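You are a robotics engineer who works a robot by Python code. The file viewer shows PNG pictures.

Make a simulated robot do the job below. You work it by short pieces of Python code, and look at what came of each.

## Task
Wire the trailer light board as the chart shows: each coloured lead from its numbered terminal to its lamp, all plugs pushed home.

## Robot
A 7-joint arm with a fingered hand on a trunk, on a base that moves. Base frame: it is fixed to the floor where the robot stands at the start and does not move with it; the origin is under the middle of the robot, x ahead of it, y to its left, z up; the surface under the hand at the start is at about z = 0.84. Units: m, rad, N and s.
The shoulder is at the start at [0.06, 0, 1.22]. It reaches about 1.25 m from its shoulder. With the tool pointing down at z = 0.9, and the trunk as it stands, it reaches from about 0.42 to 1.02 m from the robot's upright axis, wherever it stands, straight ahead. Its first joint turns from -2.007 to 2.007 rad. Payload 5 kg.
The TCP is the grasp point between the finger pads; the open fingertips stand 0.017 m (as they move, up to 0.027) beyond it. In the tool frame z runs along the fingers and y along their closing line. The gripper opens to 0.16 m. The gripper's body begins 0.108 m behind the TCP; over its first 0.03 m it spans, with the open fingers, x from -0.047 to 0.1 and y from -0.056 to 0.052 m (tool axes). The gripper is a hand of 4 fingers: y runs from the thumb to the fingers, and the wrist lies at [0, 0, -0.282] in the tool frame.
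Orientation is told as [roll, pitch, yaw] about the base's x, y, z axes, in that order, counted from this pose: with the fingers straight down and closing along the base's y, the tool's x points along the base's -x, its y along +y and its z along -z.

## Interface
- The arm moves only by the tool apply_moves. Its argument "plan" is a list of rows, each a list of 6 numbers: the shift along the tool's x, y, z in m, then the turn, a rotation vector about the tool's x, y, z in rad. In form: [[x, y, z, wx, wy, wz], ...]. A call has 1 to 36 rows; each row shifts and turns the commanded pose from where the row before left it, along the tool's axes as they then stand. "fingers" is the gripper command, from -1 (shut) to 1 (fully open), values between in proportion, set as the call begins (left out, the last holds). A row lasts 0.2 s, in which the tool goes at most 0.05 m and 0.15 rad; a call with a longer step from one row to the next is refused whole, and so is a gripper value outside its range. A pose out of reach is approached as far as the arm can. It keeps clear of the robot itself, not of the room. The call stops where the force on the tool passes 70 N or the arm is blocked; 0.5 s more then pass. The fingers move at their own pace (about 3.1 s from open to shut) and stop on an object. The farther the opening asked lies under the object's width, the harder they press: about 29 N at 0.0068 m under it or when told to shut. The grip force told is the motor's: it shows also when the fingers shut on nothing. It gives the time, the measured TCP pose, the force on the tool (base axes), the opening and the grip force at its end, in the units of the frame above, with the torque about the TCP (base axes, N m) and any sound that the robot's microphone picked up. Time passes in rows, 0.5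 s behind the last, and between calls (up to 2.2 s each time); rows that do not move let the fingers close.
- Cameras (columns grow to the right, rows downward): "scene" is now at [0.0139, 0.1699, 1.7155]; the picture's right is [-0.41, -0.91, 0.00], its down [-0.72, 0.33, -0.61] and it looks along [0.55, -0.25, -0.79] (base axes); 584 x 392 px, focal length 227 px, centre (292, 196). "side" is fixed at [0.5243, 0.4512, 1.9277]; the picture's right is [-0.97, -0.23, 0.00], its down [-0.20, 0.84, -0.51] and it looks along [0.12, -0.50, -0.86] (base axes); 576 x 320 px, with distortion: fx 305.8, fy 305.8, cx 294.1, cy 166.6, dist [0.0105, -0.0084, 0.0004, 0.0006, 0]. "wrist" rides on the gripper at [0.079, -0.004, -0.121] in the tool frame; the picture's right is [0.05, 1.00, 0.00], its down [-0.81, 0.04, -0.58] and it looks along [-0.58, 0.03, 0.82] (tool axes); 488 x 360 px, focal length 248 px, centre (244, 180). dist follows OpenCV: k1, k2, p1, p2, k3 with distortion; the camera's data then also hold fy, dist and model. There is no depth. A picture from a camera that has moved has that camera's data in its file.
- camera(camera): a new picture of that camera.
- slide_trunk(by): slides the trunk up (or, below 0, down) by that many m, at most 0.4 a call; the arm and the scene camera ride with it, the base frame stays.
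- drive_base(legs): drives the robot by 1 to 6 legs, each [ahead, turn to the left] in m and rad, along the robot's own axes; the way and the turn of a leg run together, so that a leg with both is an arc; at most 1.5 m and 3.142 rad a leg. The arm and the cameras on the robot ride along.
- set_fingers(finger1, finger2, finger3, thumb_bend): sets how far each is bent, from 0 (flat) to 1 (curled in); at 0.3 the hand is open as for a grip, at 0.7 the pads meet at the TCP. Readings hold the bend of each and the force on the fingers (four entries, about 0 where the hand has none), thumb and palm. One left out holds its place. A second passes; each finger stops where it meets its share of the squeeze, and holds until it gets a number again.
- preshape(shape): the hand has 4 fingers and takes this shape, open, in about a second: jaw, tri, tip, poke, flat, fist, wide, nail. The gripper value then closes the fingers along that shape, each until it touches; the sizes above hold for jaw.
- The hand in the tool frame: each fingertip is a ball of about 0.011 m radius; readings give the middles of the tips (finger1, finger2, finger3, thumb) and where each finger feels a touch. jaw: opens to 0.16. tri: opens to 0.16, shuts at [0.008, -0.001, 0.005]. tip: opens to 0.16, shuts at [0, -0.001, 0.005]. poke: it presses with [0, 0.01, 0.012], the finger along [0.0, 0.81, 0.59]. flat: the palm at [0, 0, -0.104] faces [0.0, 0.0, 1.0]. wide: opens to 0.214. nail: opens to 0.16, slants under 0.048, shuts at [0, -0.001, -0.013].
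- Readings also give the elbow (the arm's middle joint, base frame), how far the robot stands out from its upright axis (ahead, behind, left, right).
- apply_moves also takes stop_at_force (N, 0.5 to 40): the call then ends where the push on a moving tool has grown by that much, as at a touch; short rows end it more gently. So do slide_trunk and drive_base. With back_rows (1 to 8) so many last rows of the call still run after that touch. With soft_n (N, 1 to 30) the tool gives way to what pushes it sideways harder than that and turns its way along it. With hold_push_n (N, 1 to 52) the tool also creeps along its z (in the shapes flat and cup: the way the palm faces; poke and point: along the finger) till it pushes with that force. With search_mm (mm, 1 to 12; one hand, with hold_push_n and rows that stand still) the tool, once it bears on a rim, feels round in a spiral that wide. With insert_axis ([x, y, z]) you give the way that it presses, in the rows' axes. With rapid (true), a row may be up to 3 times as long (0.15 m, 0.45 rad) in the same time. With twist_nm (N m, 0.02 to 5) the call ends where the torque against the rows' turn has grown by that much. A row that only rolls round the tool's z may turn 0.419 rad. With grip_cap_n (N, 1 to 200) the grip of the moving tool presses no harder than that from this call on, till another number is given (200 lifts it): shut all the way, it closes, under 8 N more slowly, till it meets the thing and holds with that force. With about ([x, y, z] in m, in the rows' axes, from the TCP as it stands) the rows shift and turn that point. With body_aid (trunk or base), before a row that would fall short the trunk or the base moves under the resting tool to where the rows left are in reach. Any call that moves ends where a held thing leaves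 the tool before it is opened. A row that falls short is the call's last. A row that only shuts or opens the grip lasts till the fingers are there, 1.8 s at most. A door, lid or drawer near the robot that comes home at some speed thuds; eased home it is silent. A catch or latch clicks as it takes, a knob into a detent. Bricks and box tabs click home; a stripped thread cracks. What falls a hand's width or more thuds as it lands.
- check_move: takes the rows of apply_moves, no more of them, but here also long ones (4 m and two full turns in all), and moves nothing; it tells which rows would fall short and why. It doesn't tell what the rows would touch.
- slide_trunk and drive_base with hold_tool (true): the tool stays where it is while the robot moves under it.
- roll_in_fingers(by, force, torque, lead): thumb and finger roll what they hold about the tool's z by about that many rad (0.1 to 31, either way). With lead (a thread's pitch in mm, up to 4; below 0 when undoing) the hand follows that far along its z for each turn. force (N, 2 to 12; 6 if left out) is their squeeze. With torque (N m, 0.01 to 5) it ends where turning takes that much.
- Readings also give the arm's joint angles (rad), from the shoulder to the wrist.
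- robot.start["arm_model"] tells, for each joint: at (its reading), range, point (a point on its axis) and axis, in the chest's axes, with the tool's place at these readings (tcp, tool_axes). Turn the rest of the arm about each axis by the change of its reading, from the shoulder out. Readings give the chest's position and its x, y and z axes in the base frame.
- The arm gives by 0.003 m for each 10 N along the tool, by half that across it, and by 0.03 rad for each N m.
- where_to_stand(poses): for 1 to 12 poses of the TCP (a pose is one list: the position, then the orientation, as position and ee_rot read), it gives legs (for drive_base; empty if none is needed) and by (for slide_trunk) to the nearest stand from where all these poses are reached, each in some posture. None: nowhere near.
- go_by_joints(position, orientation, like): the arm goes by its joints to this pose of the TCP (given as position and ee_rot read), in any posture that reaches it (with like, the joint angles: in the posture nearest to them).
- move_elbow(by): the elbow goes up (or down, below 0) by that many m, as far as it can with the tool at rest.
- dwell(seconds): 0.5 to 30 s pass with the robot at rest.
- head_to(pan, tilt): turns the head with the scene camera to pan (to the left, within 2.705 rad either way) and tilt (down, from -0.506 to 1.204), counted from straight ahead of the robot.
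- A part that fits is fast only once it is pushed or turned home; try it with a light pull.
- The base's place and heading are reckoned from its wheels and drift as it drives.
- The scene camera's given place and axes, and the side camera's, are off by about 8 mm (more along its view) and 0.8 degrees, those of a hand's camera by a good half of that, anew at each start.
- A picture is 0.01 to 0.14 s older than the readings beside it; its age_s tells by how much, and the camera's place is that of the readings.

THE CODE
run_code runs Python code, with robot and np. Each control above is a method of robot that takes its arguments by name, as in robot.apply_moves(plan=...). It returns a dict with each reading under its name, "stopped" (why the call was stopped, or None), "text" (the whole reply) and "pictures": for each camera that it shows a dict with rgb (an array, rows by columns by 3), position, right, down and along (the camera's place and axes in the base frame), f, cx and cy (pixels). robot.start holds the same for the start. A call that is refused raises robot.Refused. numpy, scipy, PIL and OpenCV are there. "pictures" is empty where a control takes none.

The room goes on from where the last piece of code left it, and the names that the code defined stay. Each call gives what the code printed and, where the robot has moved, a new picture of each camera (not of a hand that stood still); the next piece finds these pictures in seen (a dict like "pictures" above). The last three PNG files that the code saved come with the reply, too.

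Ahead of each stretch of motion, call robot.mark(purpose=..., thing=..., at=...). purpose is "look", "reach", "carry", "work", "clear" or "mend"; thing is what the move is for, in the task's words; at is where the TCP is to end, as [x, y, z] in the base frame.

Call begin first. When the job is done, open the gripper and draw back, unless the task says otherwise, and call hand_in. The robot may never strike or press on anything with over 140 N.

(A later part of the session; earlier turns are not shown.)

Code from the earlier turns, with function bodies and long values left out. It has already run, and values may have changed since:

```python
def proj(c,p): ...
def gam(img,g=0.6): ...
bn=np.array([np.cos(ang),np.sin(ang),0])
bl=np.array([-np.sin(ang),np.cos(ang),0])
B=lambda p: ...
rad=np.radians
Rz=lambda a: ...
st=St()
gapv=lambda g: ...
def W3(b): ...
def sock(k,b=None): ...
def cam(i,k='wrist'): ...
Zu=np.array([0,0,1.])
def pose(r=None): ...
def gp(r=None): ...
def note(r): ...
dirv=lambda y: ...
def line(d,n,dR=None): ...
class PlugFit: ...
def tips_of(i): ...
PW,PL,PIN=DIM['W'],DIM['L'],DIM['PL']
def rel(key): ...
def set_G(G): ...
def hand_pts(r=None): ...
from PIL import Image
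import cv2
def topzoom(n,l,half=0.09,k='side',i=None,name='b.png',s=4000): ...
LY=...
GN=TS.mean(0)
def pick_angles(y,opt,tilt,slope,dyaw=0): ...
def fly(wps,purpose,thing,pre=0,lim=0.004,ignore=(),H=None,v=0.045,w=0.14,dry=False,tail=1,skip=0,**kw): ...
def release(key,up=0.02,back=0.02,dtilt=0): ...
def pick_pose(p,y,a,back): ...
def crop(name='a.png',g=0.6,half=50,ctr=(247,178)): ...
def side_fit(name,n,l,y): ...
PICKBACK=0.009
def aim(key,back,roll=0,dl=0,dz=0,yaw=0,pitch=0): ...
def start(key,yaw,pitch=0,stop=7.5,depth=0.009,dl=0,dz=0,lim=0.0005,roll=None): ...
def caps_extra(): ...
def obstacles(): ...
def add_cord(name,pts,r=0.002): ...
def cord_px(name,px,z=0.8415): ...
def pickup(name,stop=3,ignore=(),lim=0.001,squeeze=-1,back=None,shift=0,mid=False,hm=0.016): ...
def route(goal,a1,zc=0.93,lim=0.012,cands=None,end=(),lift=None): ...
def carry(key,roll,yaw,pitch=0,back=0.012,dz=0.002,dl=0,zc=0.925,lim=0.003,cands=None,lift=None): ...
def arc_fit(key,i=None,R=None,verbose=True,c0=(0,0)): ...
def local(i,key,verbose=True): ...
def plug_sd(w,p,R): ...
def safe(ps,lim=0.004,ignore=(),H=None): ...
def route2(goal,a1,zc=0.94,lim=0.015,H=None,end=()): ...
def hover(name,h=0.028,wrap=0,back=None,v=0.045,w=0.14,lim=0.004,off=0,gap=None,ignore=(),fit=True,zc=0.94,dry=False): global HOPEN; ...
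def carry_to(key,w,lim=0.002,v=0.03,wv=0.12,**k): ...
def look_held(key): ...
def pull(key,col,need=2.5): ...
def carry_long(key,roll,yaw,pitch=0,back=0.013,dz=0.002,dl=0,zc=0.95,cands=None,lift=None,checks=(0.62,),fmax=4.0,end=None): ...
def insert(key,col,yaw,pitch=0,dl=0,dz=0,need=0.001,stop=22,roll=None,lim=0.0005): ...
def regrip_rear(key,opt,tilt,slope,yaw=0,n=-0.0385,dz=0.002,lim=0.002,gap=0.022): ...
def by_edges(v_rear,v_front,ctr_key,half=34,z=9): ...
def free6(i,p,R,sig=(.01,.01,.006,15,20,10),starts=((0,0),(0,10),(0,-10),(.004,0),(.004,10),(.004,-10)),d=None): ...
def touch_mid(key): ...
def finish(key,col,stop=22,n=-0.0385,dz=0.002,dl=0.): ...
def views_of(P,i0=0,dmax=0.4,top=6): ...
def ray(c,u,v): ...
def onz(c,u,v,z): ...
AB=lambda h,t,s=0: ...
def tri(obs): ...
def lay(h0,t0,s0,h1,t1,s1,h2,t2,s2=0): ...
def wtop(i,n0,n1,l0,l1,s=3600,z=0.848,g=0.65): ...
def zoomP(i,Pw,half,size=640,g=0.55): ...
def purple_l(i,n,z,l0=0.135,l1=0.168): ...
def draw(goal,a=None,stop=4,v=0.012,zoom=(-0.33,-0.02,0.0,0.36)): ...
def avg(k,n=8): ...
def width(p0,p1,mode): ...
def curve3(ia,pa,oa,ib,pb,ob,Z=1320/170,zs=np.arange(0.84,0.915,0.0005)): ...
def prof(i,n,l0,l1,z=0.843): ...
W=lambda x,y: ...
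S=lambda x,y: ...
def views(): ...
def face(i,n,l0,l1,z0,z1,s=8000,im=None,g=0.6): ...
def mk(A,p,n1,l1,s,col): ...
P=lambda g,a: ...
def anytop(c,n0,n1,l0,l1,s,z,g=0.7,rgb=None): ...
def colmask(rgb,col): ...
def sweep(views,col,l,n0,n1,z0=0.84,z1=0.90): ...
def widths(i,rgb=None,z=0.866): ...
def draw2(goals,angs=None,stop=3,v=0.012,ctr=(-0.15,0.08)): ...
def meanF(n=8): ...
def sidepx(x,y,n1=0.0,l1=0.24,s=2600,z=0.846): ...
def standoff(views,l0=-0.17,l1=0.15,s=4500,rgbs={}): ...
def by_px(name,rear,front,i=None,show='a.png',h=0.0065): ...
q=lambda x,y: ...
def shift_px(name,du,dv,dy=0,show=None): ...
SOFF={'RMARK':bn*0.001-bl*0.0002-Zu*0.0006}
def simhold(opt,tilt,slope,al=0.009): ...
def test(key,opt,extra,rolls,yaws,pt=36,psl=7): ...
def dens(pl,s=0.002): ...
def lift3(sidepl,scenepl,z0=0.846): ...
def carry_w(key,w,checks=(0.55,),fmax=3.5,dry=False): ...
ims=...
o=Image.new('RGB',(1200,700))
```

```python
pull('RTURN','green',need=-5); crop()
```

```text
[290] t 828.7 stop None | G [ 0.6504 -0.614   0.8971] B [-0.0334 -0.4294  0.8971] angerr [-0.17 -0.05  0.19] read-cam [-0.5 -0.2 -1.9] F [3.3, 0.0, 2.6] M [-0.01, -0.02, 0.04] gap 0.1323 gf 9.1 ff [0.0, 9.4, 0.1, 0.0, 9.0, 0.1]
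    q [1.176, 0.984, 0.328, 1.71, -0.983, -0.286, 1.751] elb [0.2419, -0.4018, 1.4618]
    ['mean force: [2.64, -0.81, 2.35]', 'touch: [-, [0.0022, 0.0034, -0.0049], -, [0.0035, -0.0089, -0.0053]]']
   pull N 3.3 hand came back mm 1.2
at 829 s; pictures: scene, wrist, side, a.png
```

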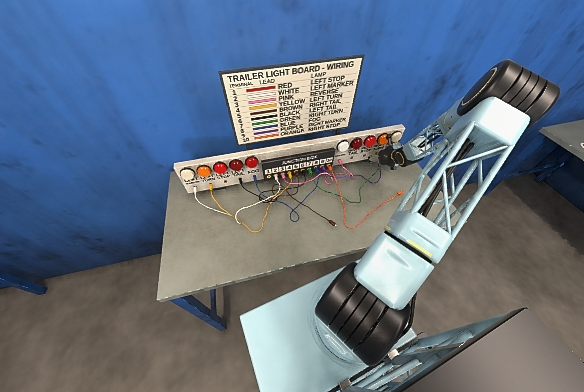

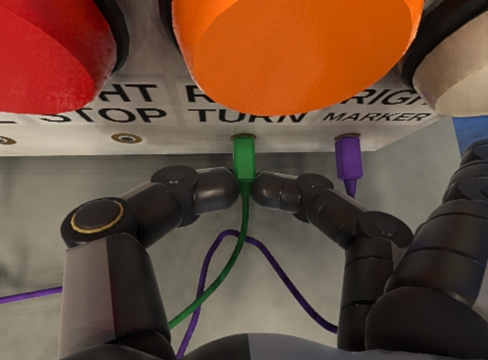

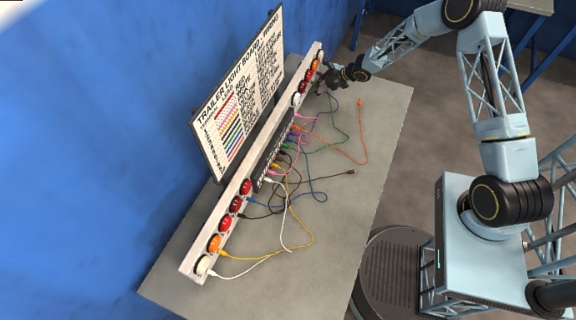

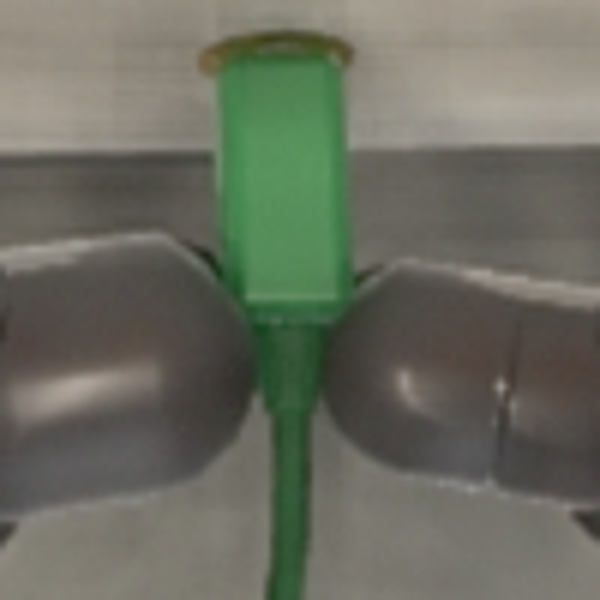

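```python
robot.mark(purpose='work',thing='green lead: seat the plug after the pull',at=[float(x) for x in pose()[0]+bn*0.003])
r=robot.apply_moves(plan=line(bn*0.007,3)+[[0.]*6],stop_at_force=14); note(r); crop()
Image.open('a.png').save('b.png')
release('RTURN'); HOPEN=hand_pts()
Image.fromarray(gam(cam(st.i)['rgb'],0.6)).resize((1400,700),Image.BICUBIC,box=(210,100,370,180)).save('a.png')
```

```text
[291] t 829.7 stop None | G [ 0.6504 -0.6136  0.8961] B [-0.0335 -0.4291  0.8961] angerr [-0.11  0.14  0.21] read-cam [-0.9 -0.  -0. ] F [-11.4, 4.2, 1.1] M [0.0, -0.13, 0.1] gap 0.1323 gf 14.1 ff [0.0, 13.5, 0.0, 0.0, 15.3, 0.0]
    q [1.176, 0.988, 0.333, 1.703, -0.986, -0.278, 1.752] elb [0.2419, -0.4014, 1.4567]
    ['touch: [-, [0.0023, 0.0033, -0.0064], -, [0.0057, -0.0086, -0.0049]]']
[292] t 832.0 stop None | G [ 0.6369 -0.6123  0.9136] B [-0.047  -0.4301  0.9136] angerr [-0.23  0.02  0.11] read-cam [-1.8  2.1 -0.1] F [-0.3, -0.3, -0.1] M [0.0, -0.01, 0.01] gap 0.0249 gf 0.0 ff [0.0, 0.1, 0.1, 0.0, 0.0, 0.0]
    q [1.206, 0.946, 0.346, 1.749, -0.995, -0.281, 1.756] elb [0.2283, -0.3987, 1.4752]
at 832 s; pictures: scene, wrist, side, b.png, a.png
```

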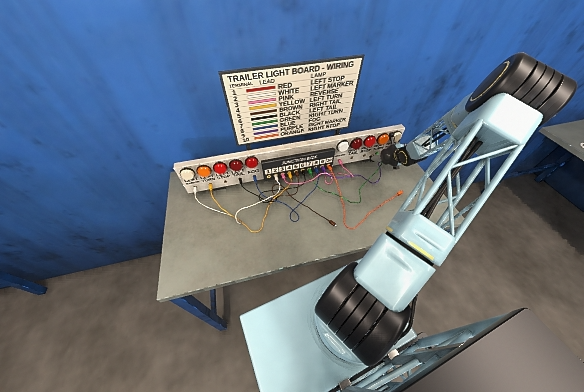

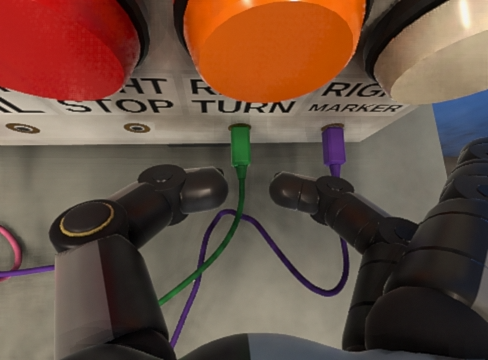

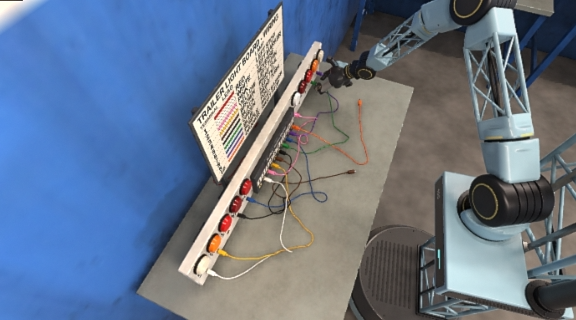

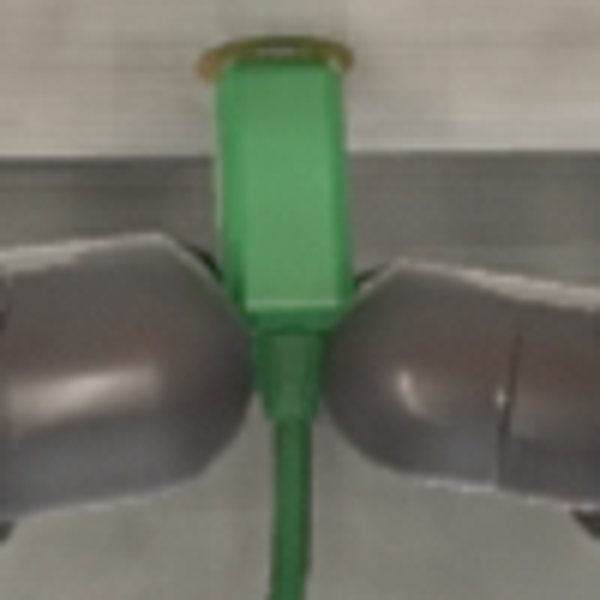

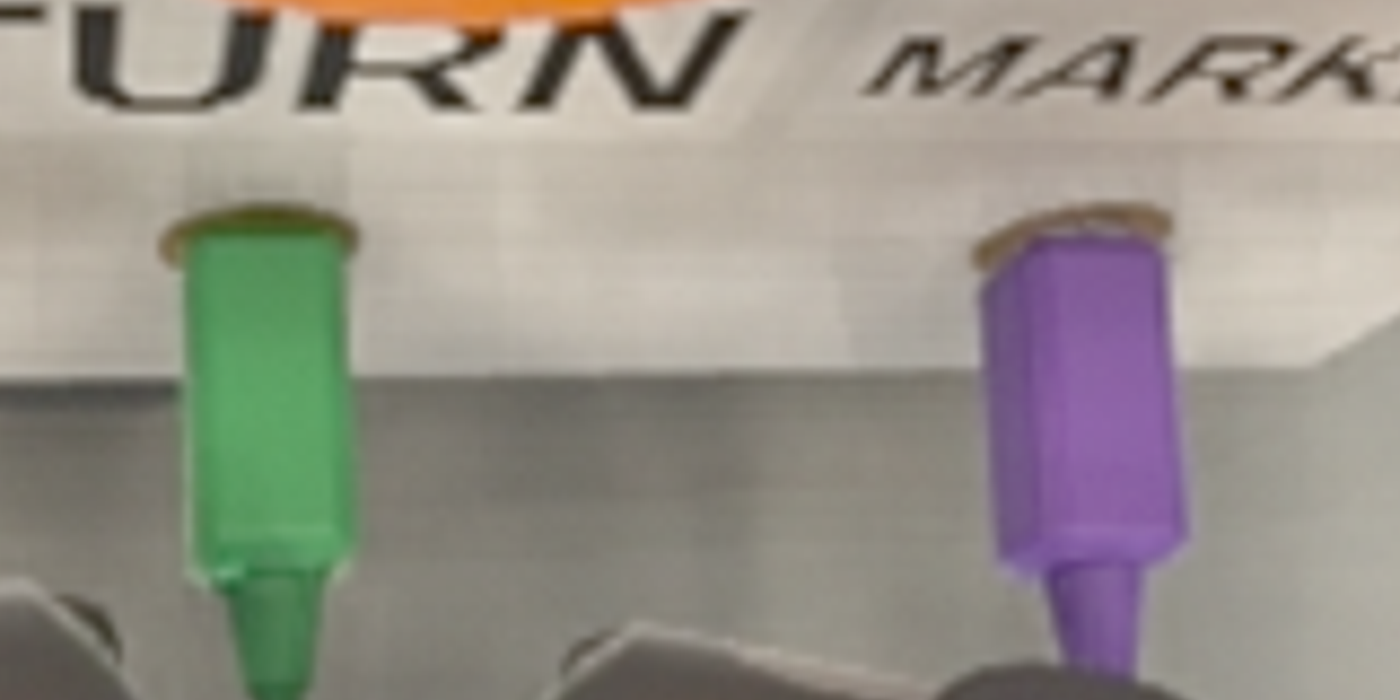

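```python
def gapmeas(i,ring,rear,z0=0.8944):
    c=cam(i); a=B(onz(c,*ring,z0+0.00825)); b=B(onz(c,*rear,z0+0.0065)); return a.round(4),b.round(4),round((a[0]-b[0])*1e3,1)
T=lambda x,y:(210+x/8.75-0.5,100+y/8.75-0.5)
print(gapmeas(st.i,T(268,204),T(275,530)))
print(gapmeas(st.i,T(1095,204),T(1110,527)))
def lampview(i,l0,l1,n0=-0.05,n1=0.012,s=9000,rgb=None):
    return anytop(cam(i),n0,n1,l0,l1,s,0.9009,g=0.55,rgb=rgb)
w=avg('wrist',6)
Image.fromarray(lampview(st.i,-0.525,-0.405,rgb=w)).save('a.png')
```

```text
(array([ 0.0005, -0.4296,  0.9026]), array([-0.0251, -0.4291,  0.9009]), np.float64(25.6))
(array([ 0.0006, -0.4973,  0.9026]), array([-0.0261, -0.4961,  0.9009]), np.float64(26.7))
at 832 s; pictures: a.png
```

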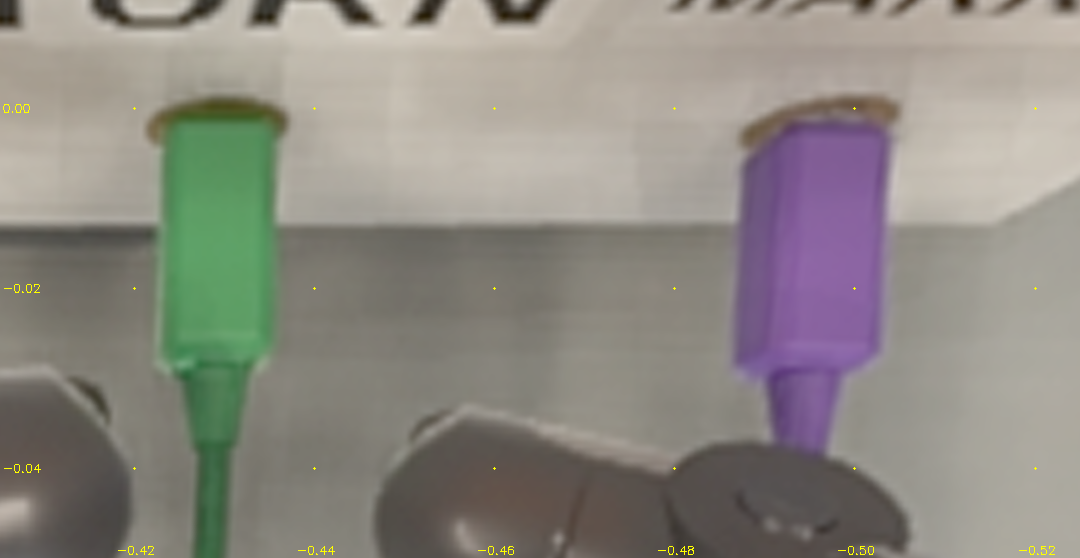

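```python
ims=[]
for i in (288,289,290,291,292):
    try:
        A=lampview(i,-0.525,-0.405,n0=-0.042,n1=0.006,s=7000); cv2.putText(A,str(i),(400,20),0,0.6,(255,255,0),2); ims.append(A)
    except Exception as e: print(i,e)
A=lampview(279,-0.26,-0.14,n0=-0.042,n1=0.006,s=7000); ims.append(A[:,:ims[0].shape[1]] if A.shape[1]>=ims[0].shape[1] else np.pad(A,((0,0),(0,ims[0].shape[1]-A.shape[1]),(0,0))))
h=min(a.shape[0] for a in ims); ims=[a[:h] for a in ims]
while len(ims)%2: ims.append(ims[0]*0)
Image.fromarray(np.vstack([np.hstack(ims[k:k+2]) for k in range(0,len(ims),2)])).save('a.png')
```

```text
at 832 s; pictures: a.png
```

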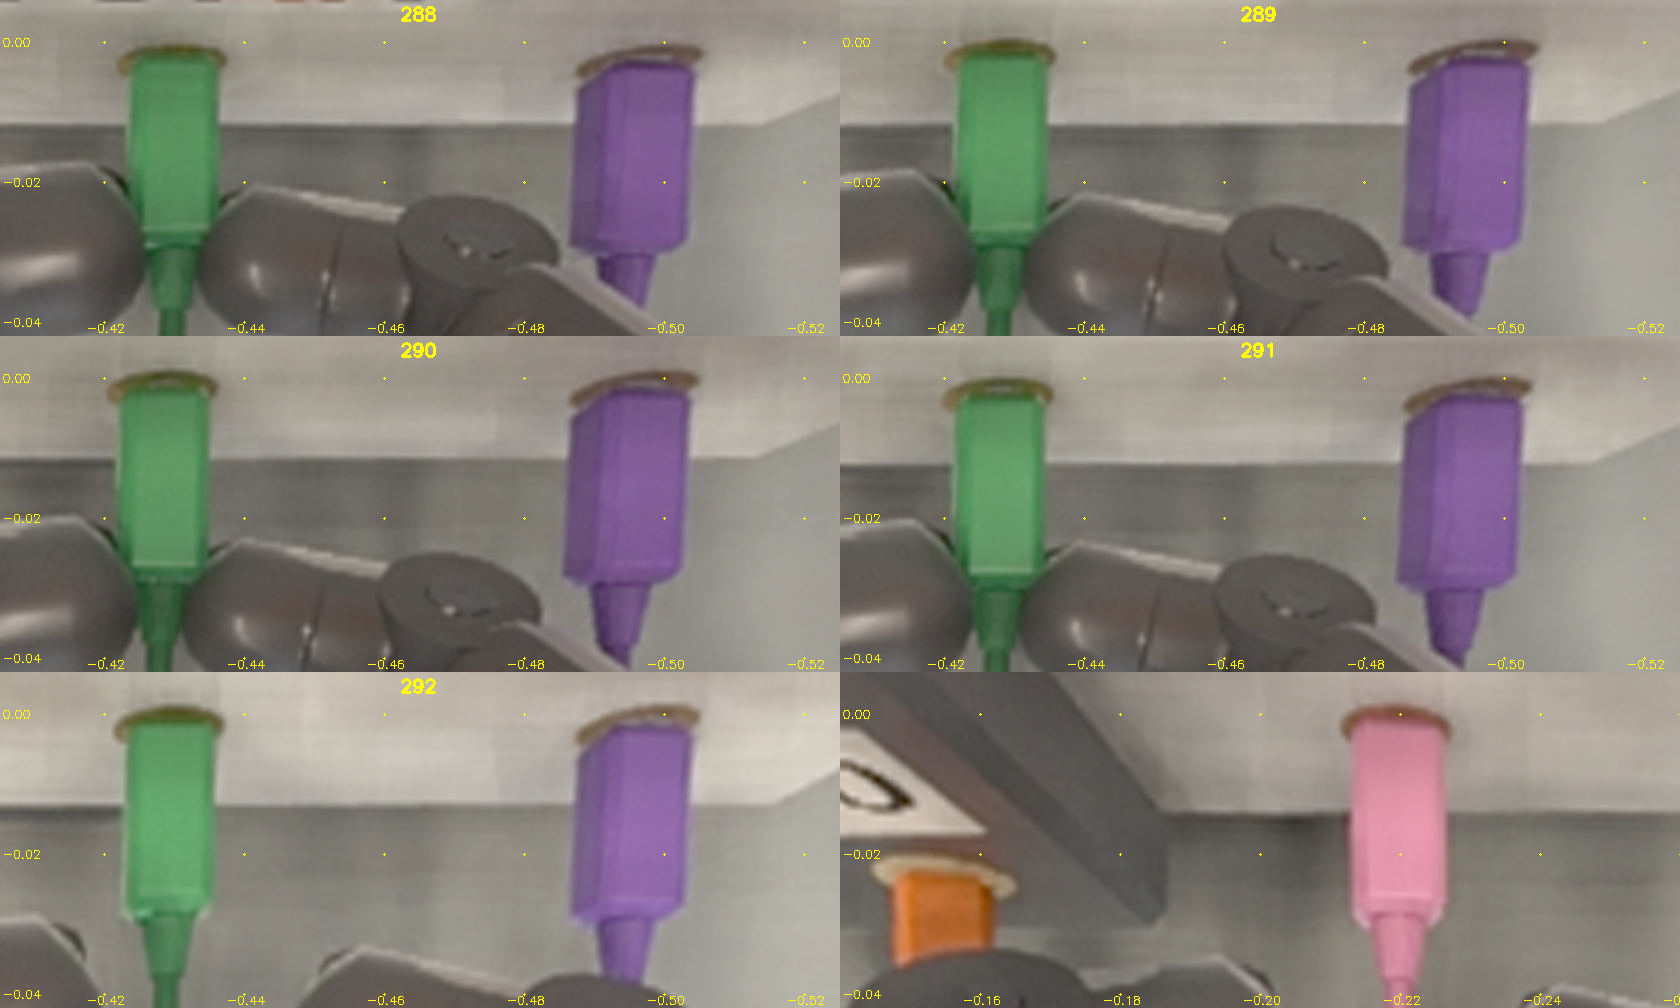

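```python
v=sorted([i for d,i,u,vv in views_of(sock('RMARK'),200,0.17,30) if i<280]); print(v)
ims=[]
for i in v[-6:]:
    A=lampview(i,-0.54,-0.46,n0=-0.042,n1=0.006,s=7000); cv2.putText(A,str(i),(400,20),0,0.6,(255,255,0),2); ims.append(A)
while len(ims)%3: ims.append(ims[0]*0)
Image.fromarray(np.vstack([np.hstack(ims[k:k+3]) for k in range(0,len(ims),3)])).save('a.png')
```

```text
[242, 243, 244, 245, 246, 247]
at 832 s; pictures: a.png
```

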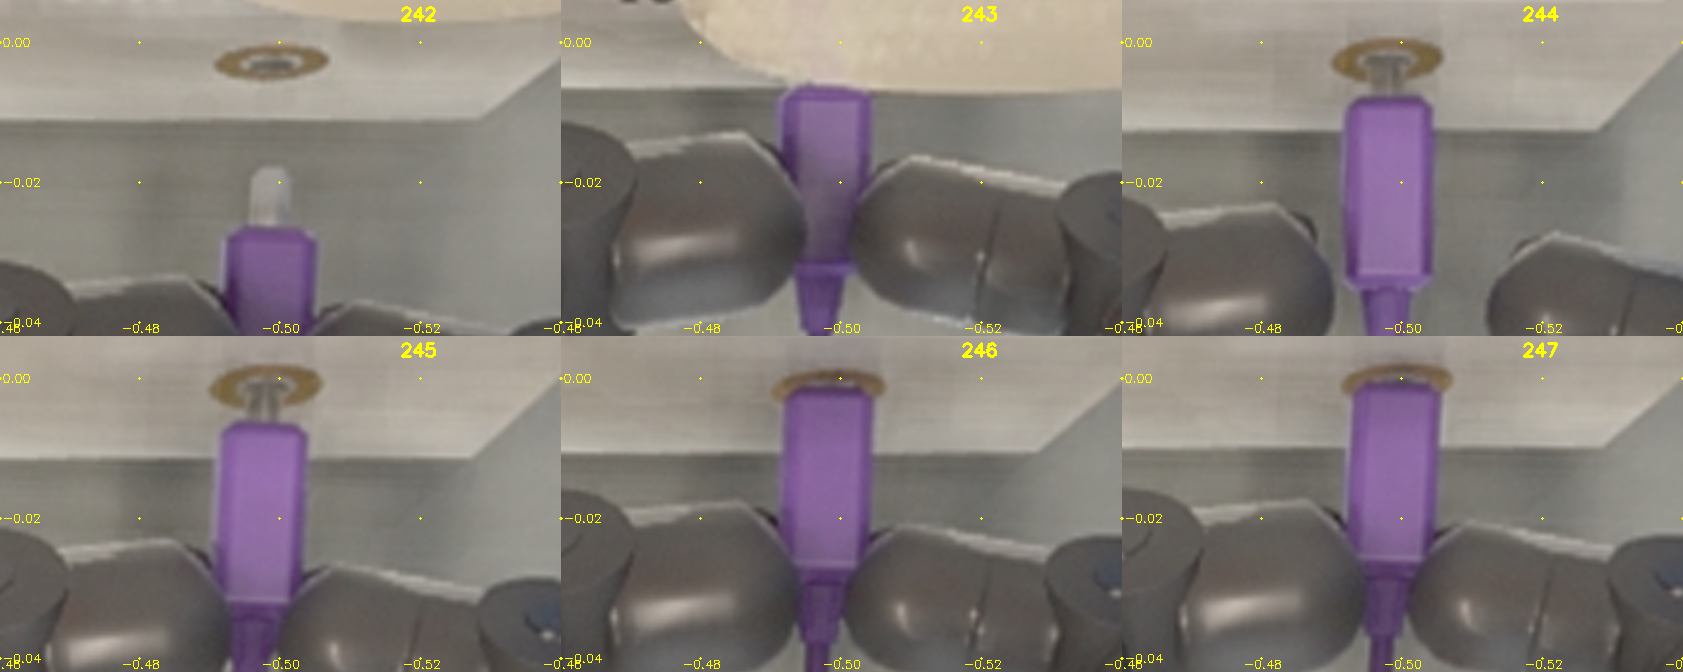

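```python
cs=avg('side',6)
Image.fromarray(anytop(cam(st.i,'side'),-0.42,0.02,-0.58,0.30,1750,0.846,g=0.75,rgb=cs)).save('b.png')
topzoom(-0.245,-0.44,half=0.06,name='a.png')
```

```text
at 832 s; pictures: b.png, a.png
```

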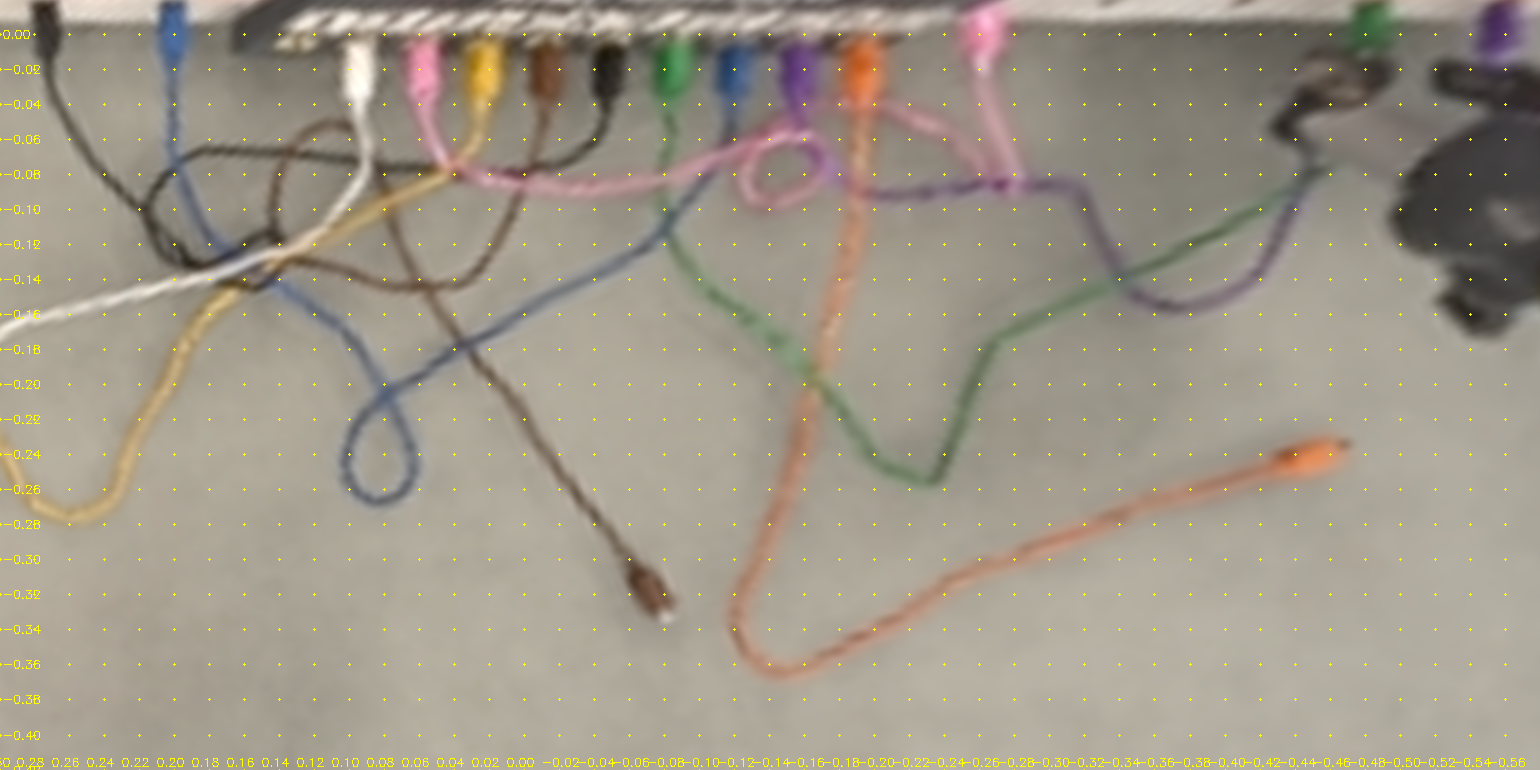

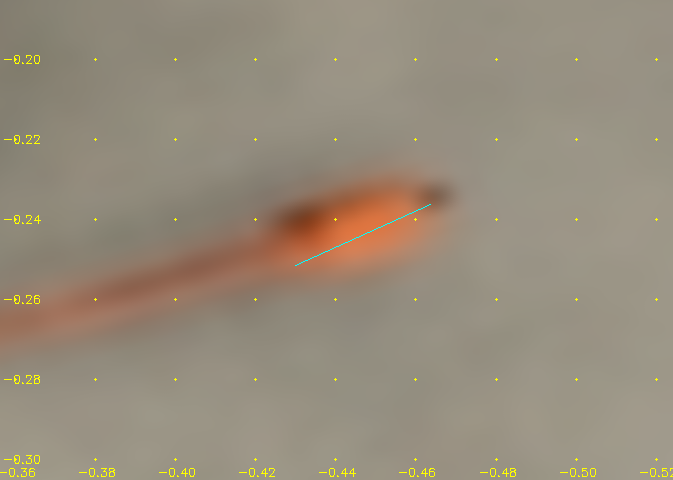

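```python
LY.pop('brown1',None); side_fit('brown1',-0.318,-0.070,-153)
Image.fromarray(gam(cam(283)['rgb'],0.7)).resize((800,800),Image.BICUBIC,box=(305,0,385,80)).save('a.png')
p,y=LY['orange2']; c=cam(283); print(proj(c,p-dirv(y)*PL/2+Zu*0.0065),proj(c,p+dirv(y)*PL/2+Zu*0.0065))
```

```text
[350.1577  37.0952] [345.2401  10.7141]
at 832 s; pictures: a.png
```

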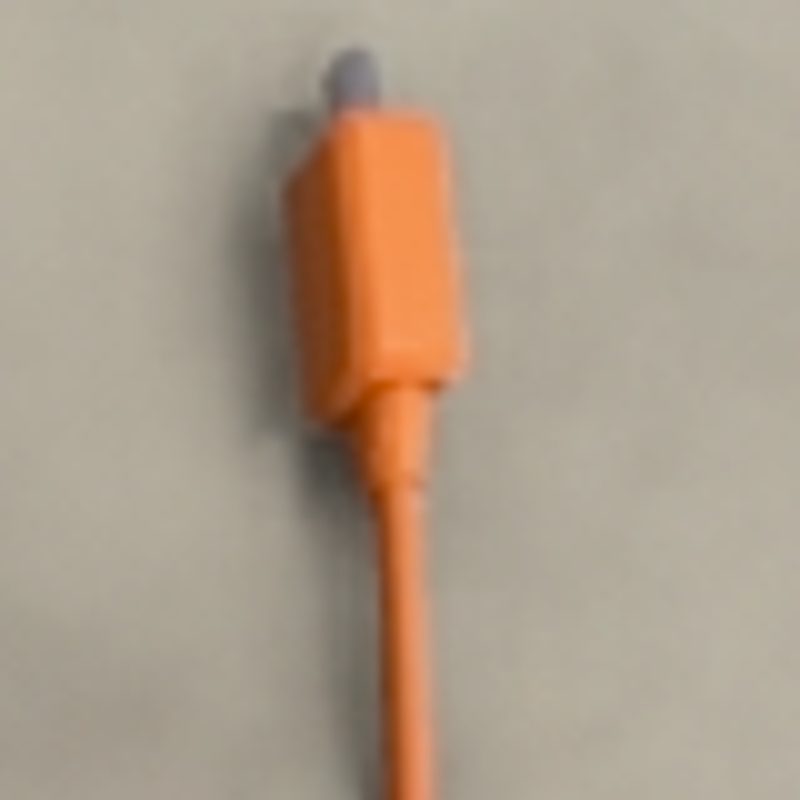

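```python
by_px('orange2',(305+41.2-0.5,36.3-0.5),(305+39.5-0.5,10.5-0.5),i=283,show=None)
st.thing='orange lead'; st.pick=dict(opt='B',tilt=36,slope=7,dyaw=5)
p,y=LY['orange2']; set_G(GN); a=pick_angles(y,**st.pick); g=pick_pose(p,y,a,PICKBACK)+Zu*0.028; a0=st.a.copy(); print(a0,a)
w=[(W3([-0.075,-0.432,0.955]),a0*0.9+a*0.1),(W3([-0.17,-0.435,0.955]),a0*0.35+a*0.65),(g,a)]
fly(w,'reach',st.thing,H=HOPEN,tail=2,fingers=gapv(0.021)); HOPEN=hand_pts()
p,y=LY['orange2']; PlugFit(st.i,p,Rz(rad(y)),tips_of(st.i),half=45).show(p,Rz(rad(y)),'a.png',g=0.6)
```

```text
orange2 [-0.2455 -0.4478  0.8469] -83.2 len 0.0276
[-192.7106  -46.        2.8493    3.    ] [-258.9717  -36.        7.9894    3.    ]
[293] t 834.8 stop None | G [ 0.4351 -0.5845  0.8878] B [-0.2506 -0.4371  0.8878] angerr [-0.11  0.09 -0.  ] read-cam [-0.3  1.4  0.9] F [0.1, -0.5, 0.6] M [-0.01, -0.01, 0.0] gap 0.0199 gf 0.0 ff [0.0, 0.1, 0.0, 0.0, 0.1, 0.0]
    q [0.33, 0.934, -0.609, 2.026, 0.632, -0.115, 1.649] elb [0.4512, -0.1607, 1.4862]
    ['mean force: [-0.54, -0.12, -0.25]']
at 835 s; pictures: scene, wrist, side, a.png
```

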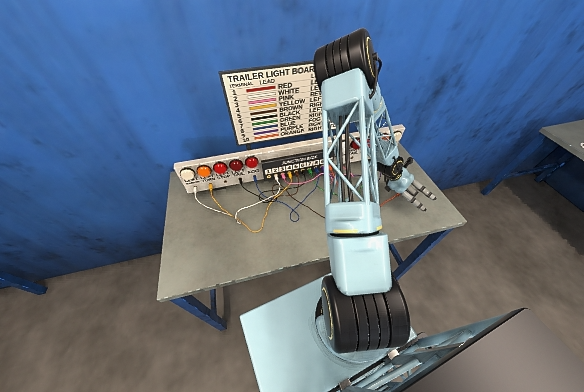

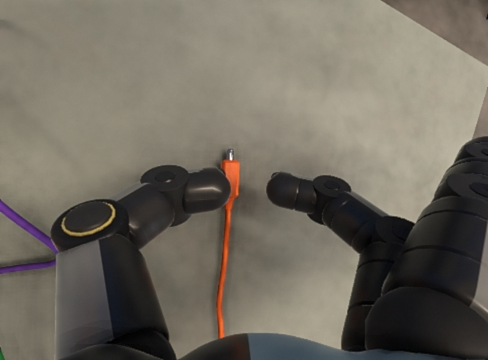

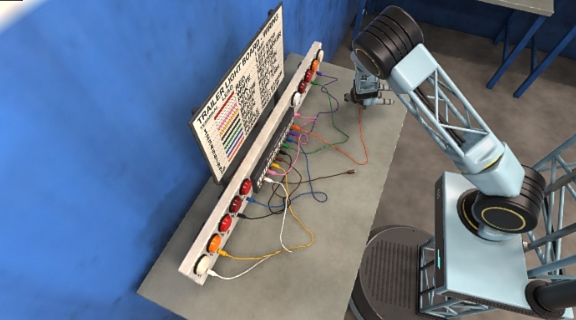

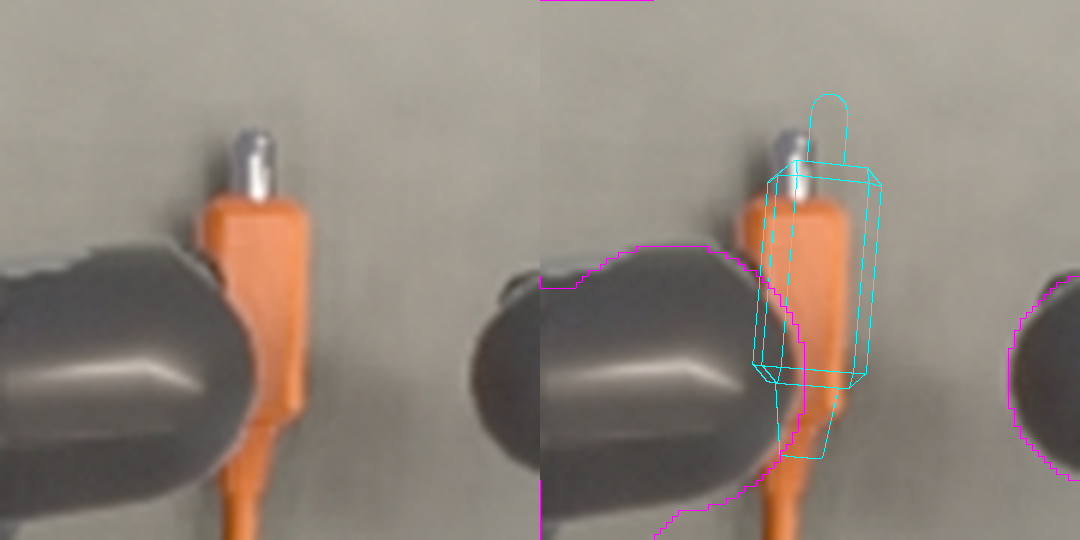

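```python
shift_px('orange2',-4.7,6.1,3,show='b.png')
st.pick['dyaw']=2
pickup('orange2')
crop()
```

```text
orange2 [-0.2439 -0.4422  0.8469] -80.24788948658517
[294] t 837.4 stop stopped in row 7: the force on the tool changed by as much as was asked; the commanded pose now lies on the row's line, as far along as the tool got | G [ 0.4405 -0.5826  0.8557] B [-0.2456 -0.4343  0.8557] angerr [ 0.53 -0.14 -0.14] read-cam [-1.8  1.4  1.4] F [0.2, -0.6, 1.9] M [-0.01, -0.02, 0.01] gap 0.0205 gf 0.1 ff [0.0, 0.0, 0.1, 0.0, 1.4, 0.0]
    q [0.36, 0.981, -0.562, 2.002, 0.642, -0.147, 1.66] elb [0.4584, -0.1745, 1.4643]
    ['touch: [-, -, -, [-0.0074, -0.024, -0.0033]]', "stopped in row 7: the force on the tool changed by as much as was asked; the commanded pose now lies on the row's line, as far along as the tool got"]
   tip heights mm [56.6 18.5 22.4 12.8] touch z [None, None, None, 0.84] zt 0.8404 off along,across mm 1.0 1.0
[295] t 839.6 stop None | G [ 0.4387 -0.5819  0.8573] B [-0.2475 -0.434   0.8573] angerr [ 0.36 -0.02 -0.09] read-cam [ 1.3  1.6 -1.9] F [0.1, -1.0, 1.2] M [0.03, 0.0, -0.02] gap 0.1282 gf 21.8 ff [0.0, 22.2, 0.1, 0.1, 21.0, 0.0]
    q [0.36, 0.981, -0.562, 2.004, 0.642, -0.147, 1.66] elb [0.4597, -0.1763, 1.4652]
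    ['mean force: [0.23, -0.02, 1.26]', 'touch: [-, [0.0004, 0.0057, -0.0076], -, [-0.0023, -0.0081, -0.0061]]']
   tips [-0.0001, 0.0118, -0.0133] [0.0001, -0.0169, -0.0139] behind centre mm 9.4
held: shift mm [-0.8  0.1 -0.2] rot [-0.3  1.2 -0.1] cost 24442 [24802, 24816, 24744, 24837, 25121] tips mid in plug mm [-8.7  1.1 10.5]
   plug roll,pitch,yaw [ -7.2   1.1 -78.5] pinch square to -78.2
at 840 s; pictures: scene, wrist, side, b.png, a.png
```

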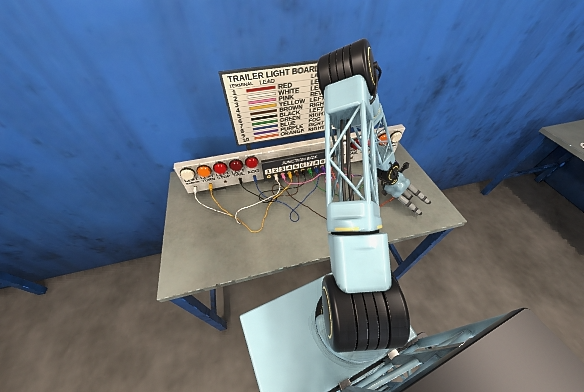

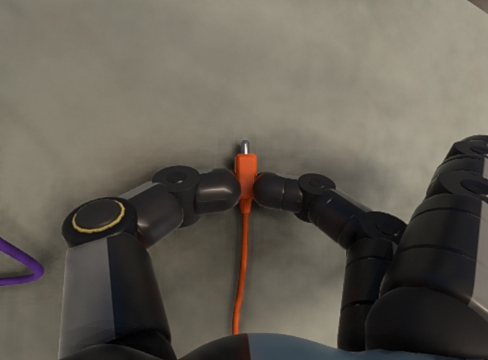

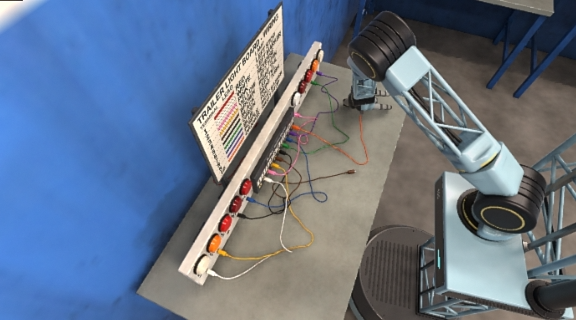

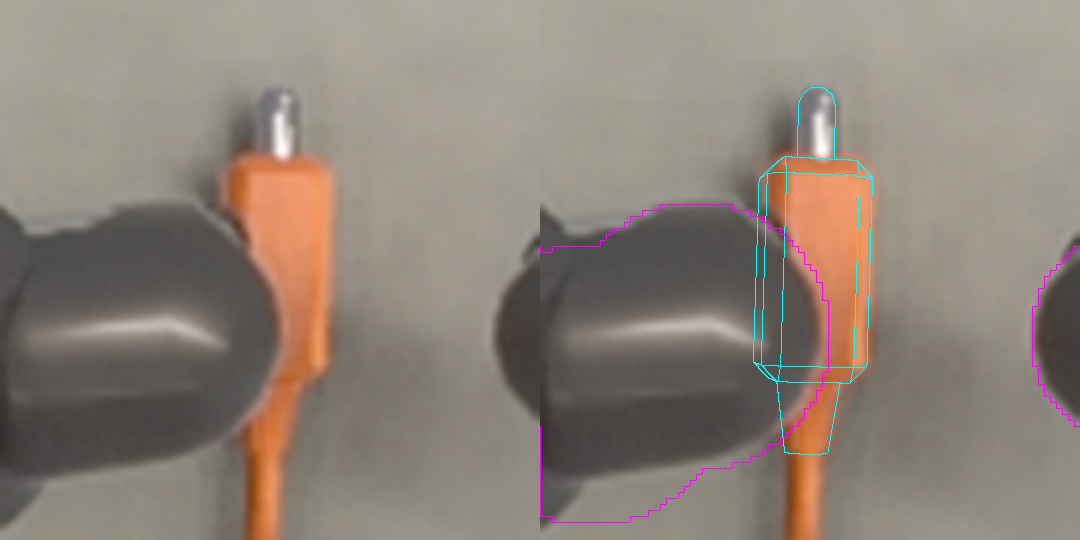

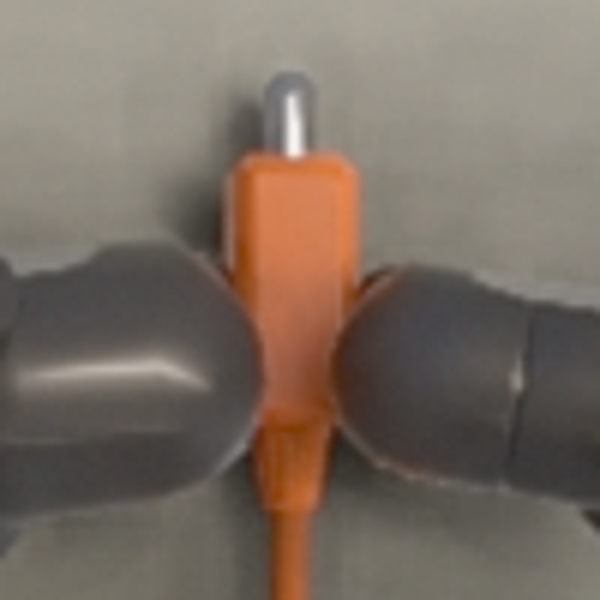

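```python
st.soff=np.zeros(3)
g,a=aim('RSTOP',0.013,roll=-1,yaw=-3,dz=0.002); a0=st.a.copy(); c0=gp()
w=[(c0+Zu*0.03,a0),(W3([-0.17,-0.42,0.945]),a0*0.5+a*0.5),(W3([-0.06,-0.365,0.935]),a*0.97+a0*0.03),(g-bn*0.015+Zu*0.008,a),(g,a)]
carry_w('RSTOP',w,checks=())
```

```text
rows to 14 of 14 force [-0.6, -0.3, -0.7] grip 20.5
[296] t 842.9 stop None | G [ 0.6842 -0.5515  0.8952] B [-0.0108 -0.3621  0.8952] angerr [-0.18 -0.17 -0.38] read-cam [-0.9  1.1 -1.3] F [-0.6, -0.3, -0.7] M [-0.03, -0.01, 0.01] gap 0.1284 gf 20.5 ff [0.0, 21.6, 0.0, 0.1, 20.2, 0.0]
    q [1.129, 0.908, 0.389, 1.805, -0.449, -0.096, 1.311] elb [0.2542, -0.3693, 1.495]
    ['mean force: [0.16, -0.55, -0.43]', 'touch: [-, [0.0, 0.0054, -0.0057], -, [-0.0021, -0.0071, -0.0068]]']
   arc: too few points 0
   socket offset from 1 neighbours [1.6 0.1]
held: shift mm [0.3 0.3 0.1] rot [ 0.7 -0.5  0. ] cost 22171 [24048, 24094, 24249] tips mid in plug mm [-8.6  0.6 10. ]
pin tip from RSTOP: n -10.4 l -3.0 z 1.0 mm; roll,pitch,yaw [-0.4 -0.7 -3.3]
at 843 s; pictures: scene, wrist, side, a.png
```

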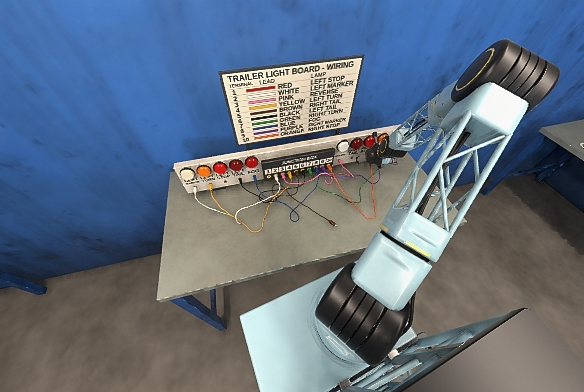

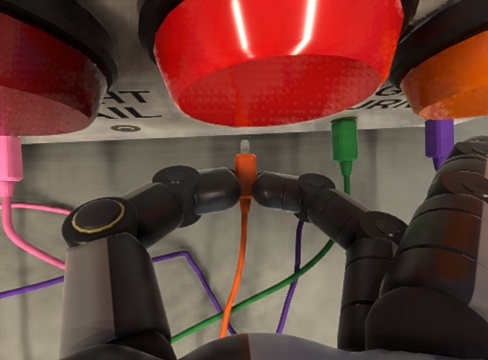

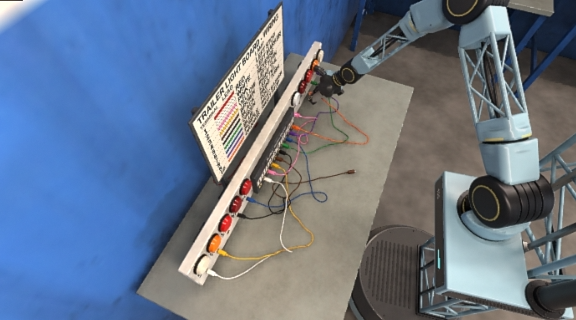

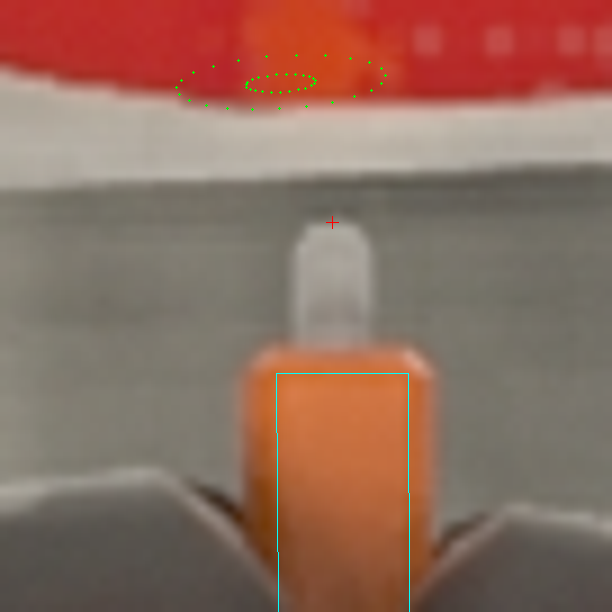

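```python
SOFF['RSTOP']=bn*0.0006+bl*0.0007-Zu*0.0002
st.soff=SOFF['RSTOP'].copy()
start('RSTOP',yaw=-3,roll=-1)
st.soff=SOFF['RSTOP'].copy(); rel('RSTOP')
def cmp2():
    ims=[Image.fromarray(gam(cam(i)['rgb'],0.5)).resize((600,700),Image.BICUBIC,box=(218,150,278,220)) for i in (st.i-1,st.i)]
    o=Image.new('RGB',(1200,700)); o.paste(ims[0],(0,0)); o.paste(ims[1],(600,0)); o.save('a.png')
cmp2()
```

```text
[297] t 845.2 stop stopped in row 9: the force on the tool changed by as much as was asked; the commanded pose now lies on the row's line, as far along as the tool got | G [ 0.6999 -0.5509  0.8934] B [ 0.0045 -0.3588  0.8934] angerr [ 0.21 -0.16  0.15] read-cam [-1.8  1.3  0.7] F [-1.2, 0.2, 0.5] M [-0.03, -0.02, 0.01] gap 0.1284 gf 21.1 ff [0.0, 21.5, 0.0, 0.0, 20.4, 0.1]
    q [1.1, 0.916, 0.379, 1.772, -0.436, -0.072, 1.307] elb [0.2647, -0.3659, 1.4901]
    ['touch: [-, [0.0007, 0.0041, -0.0057], -, [-0.0002, -0.0078, -0.0055]]', "stopped in row 9: the force on the tool changed by as much as was asked; the commanded pose now lies on the row's line, as far along as the tool got"]
   arc: too few points 0
   socket offset from 0 neighbours [0. 0.]
pin tip from RSTOP: n 4.5 l 1.6 z -1.0 mm; roll,pitch,yaw [-0.8 -0.1 -2.9]
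pin tip from RSTOP: n 3.9 l 0.9 z -0.8 mm; roll,pitch,yaw [-0.8 -0.1 -2.9]
at 845 s; pictures: scene, wrist, side, a.png
```

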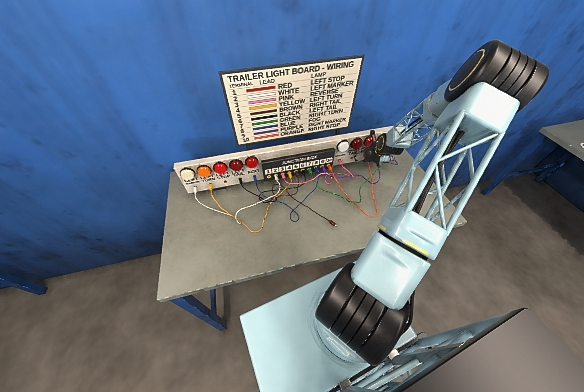

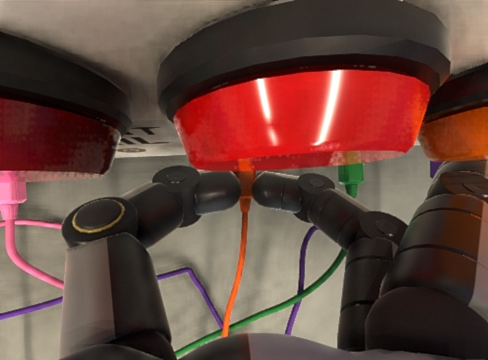

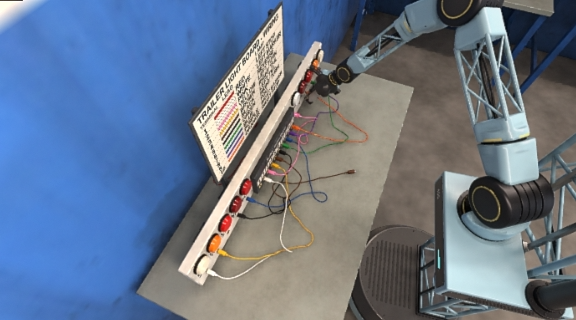

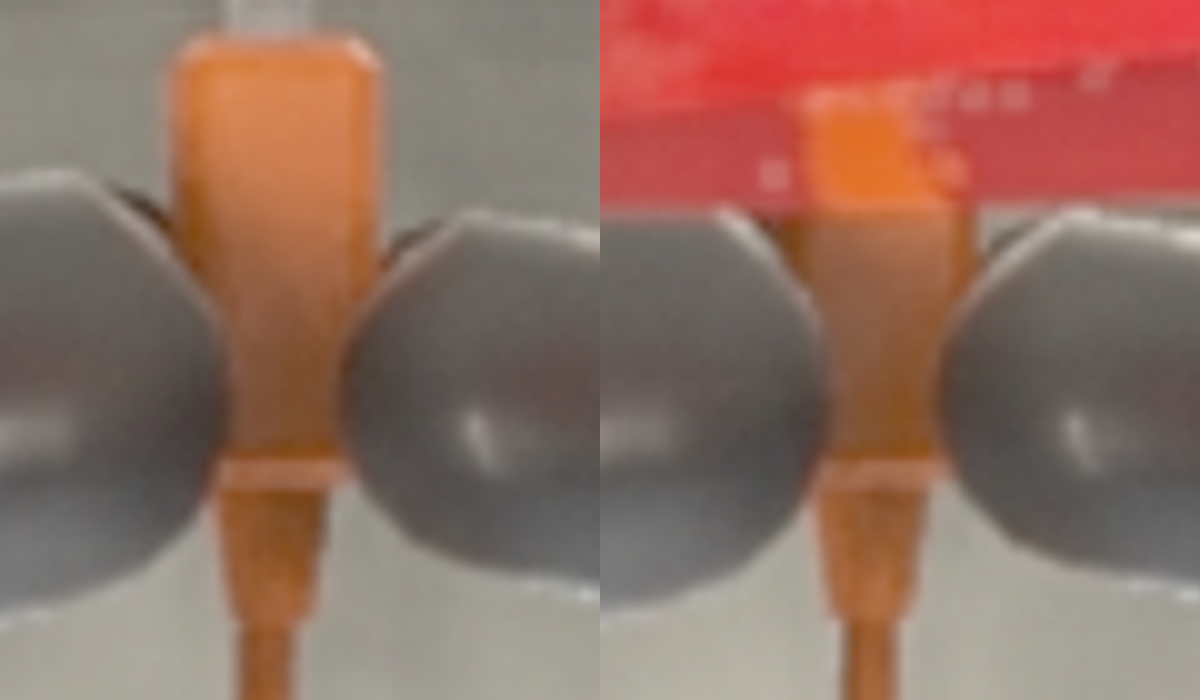

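```python
st.soff=SOFF['RSTOP'].copy()
regrip_rear('RSTOP','B',46,2,yaw=-2,n=-0.038,dz=0.0035,lim=0.001)
st.soff=SOFF['RSTOP'].copy()
```

```text
[298] t 847.9 stop None | G [ 0.6579 -0.5431  0.8992] B [-0.0382 -0.3583  0.8992] angerr [-0.01  0.36 -0.3 ] read-cam [-1.3  1.2 -0.1] F [-0.1, 0.3, 0.1] M [0.0, 0.0, 0.03] gap 0.0232 gf 0.1 ff [0.1, 0.0, 0.0, 0.0, 0.0, 0.1]
    q [1.183, 0.951, 0.421, 1.855, -0.485, -0.307, 1.267] elb [0.2417, -0.3898, 1.4757]
   arc RSTOP l,z mm [ 0.8 -1.5] R 8.25 inliers 26 of 28
   tips [[-39.6, -21.2, 6.6], [-37.0, 24.9, 3.6]]
at 848 s; pictures: scene, wrist, side, a.png
```

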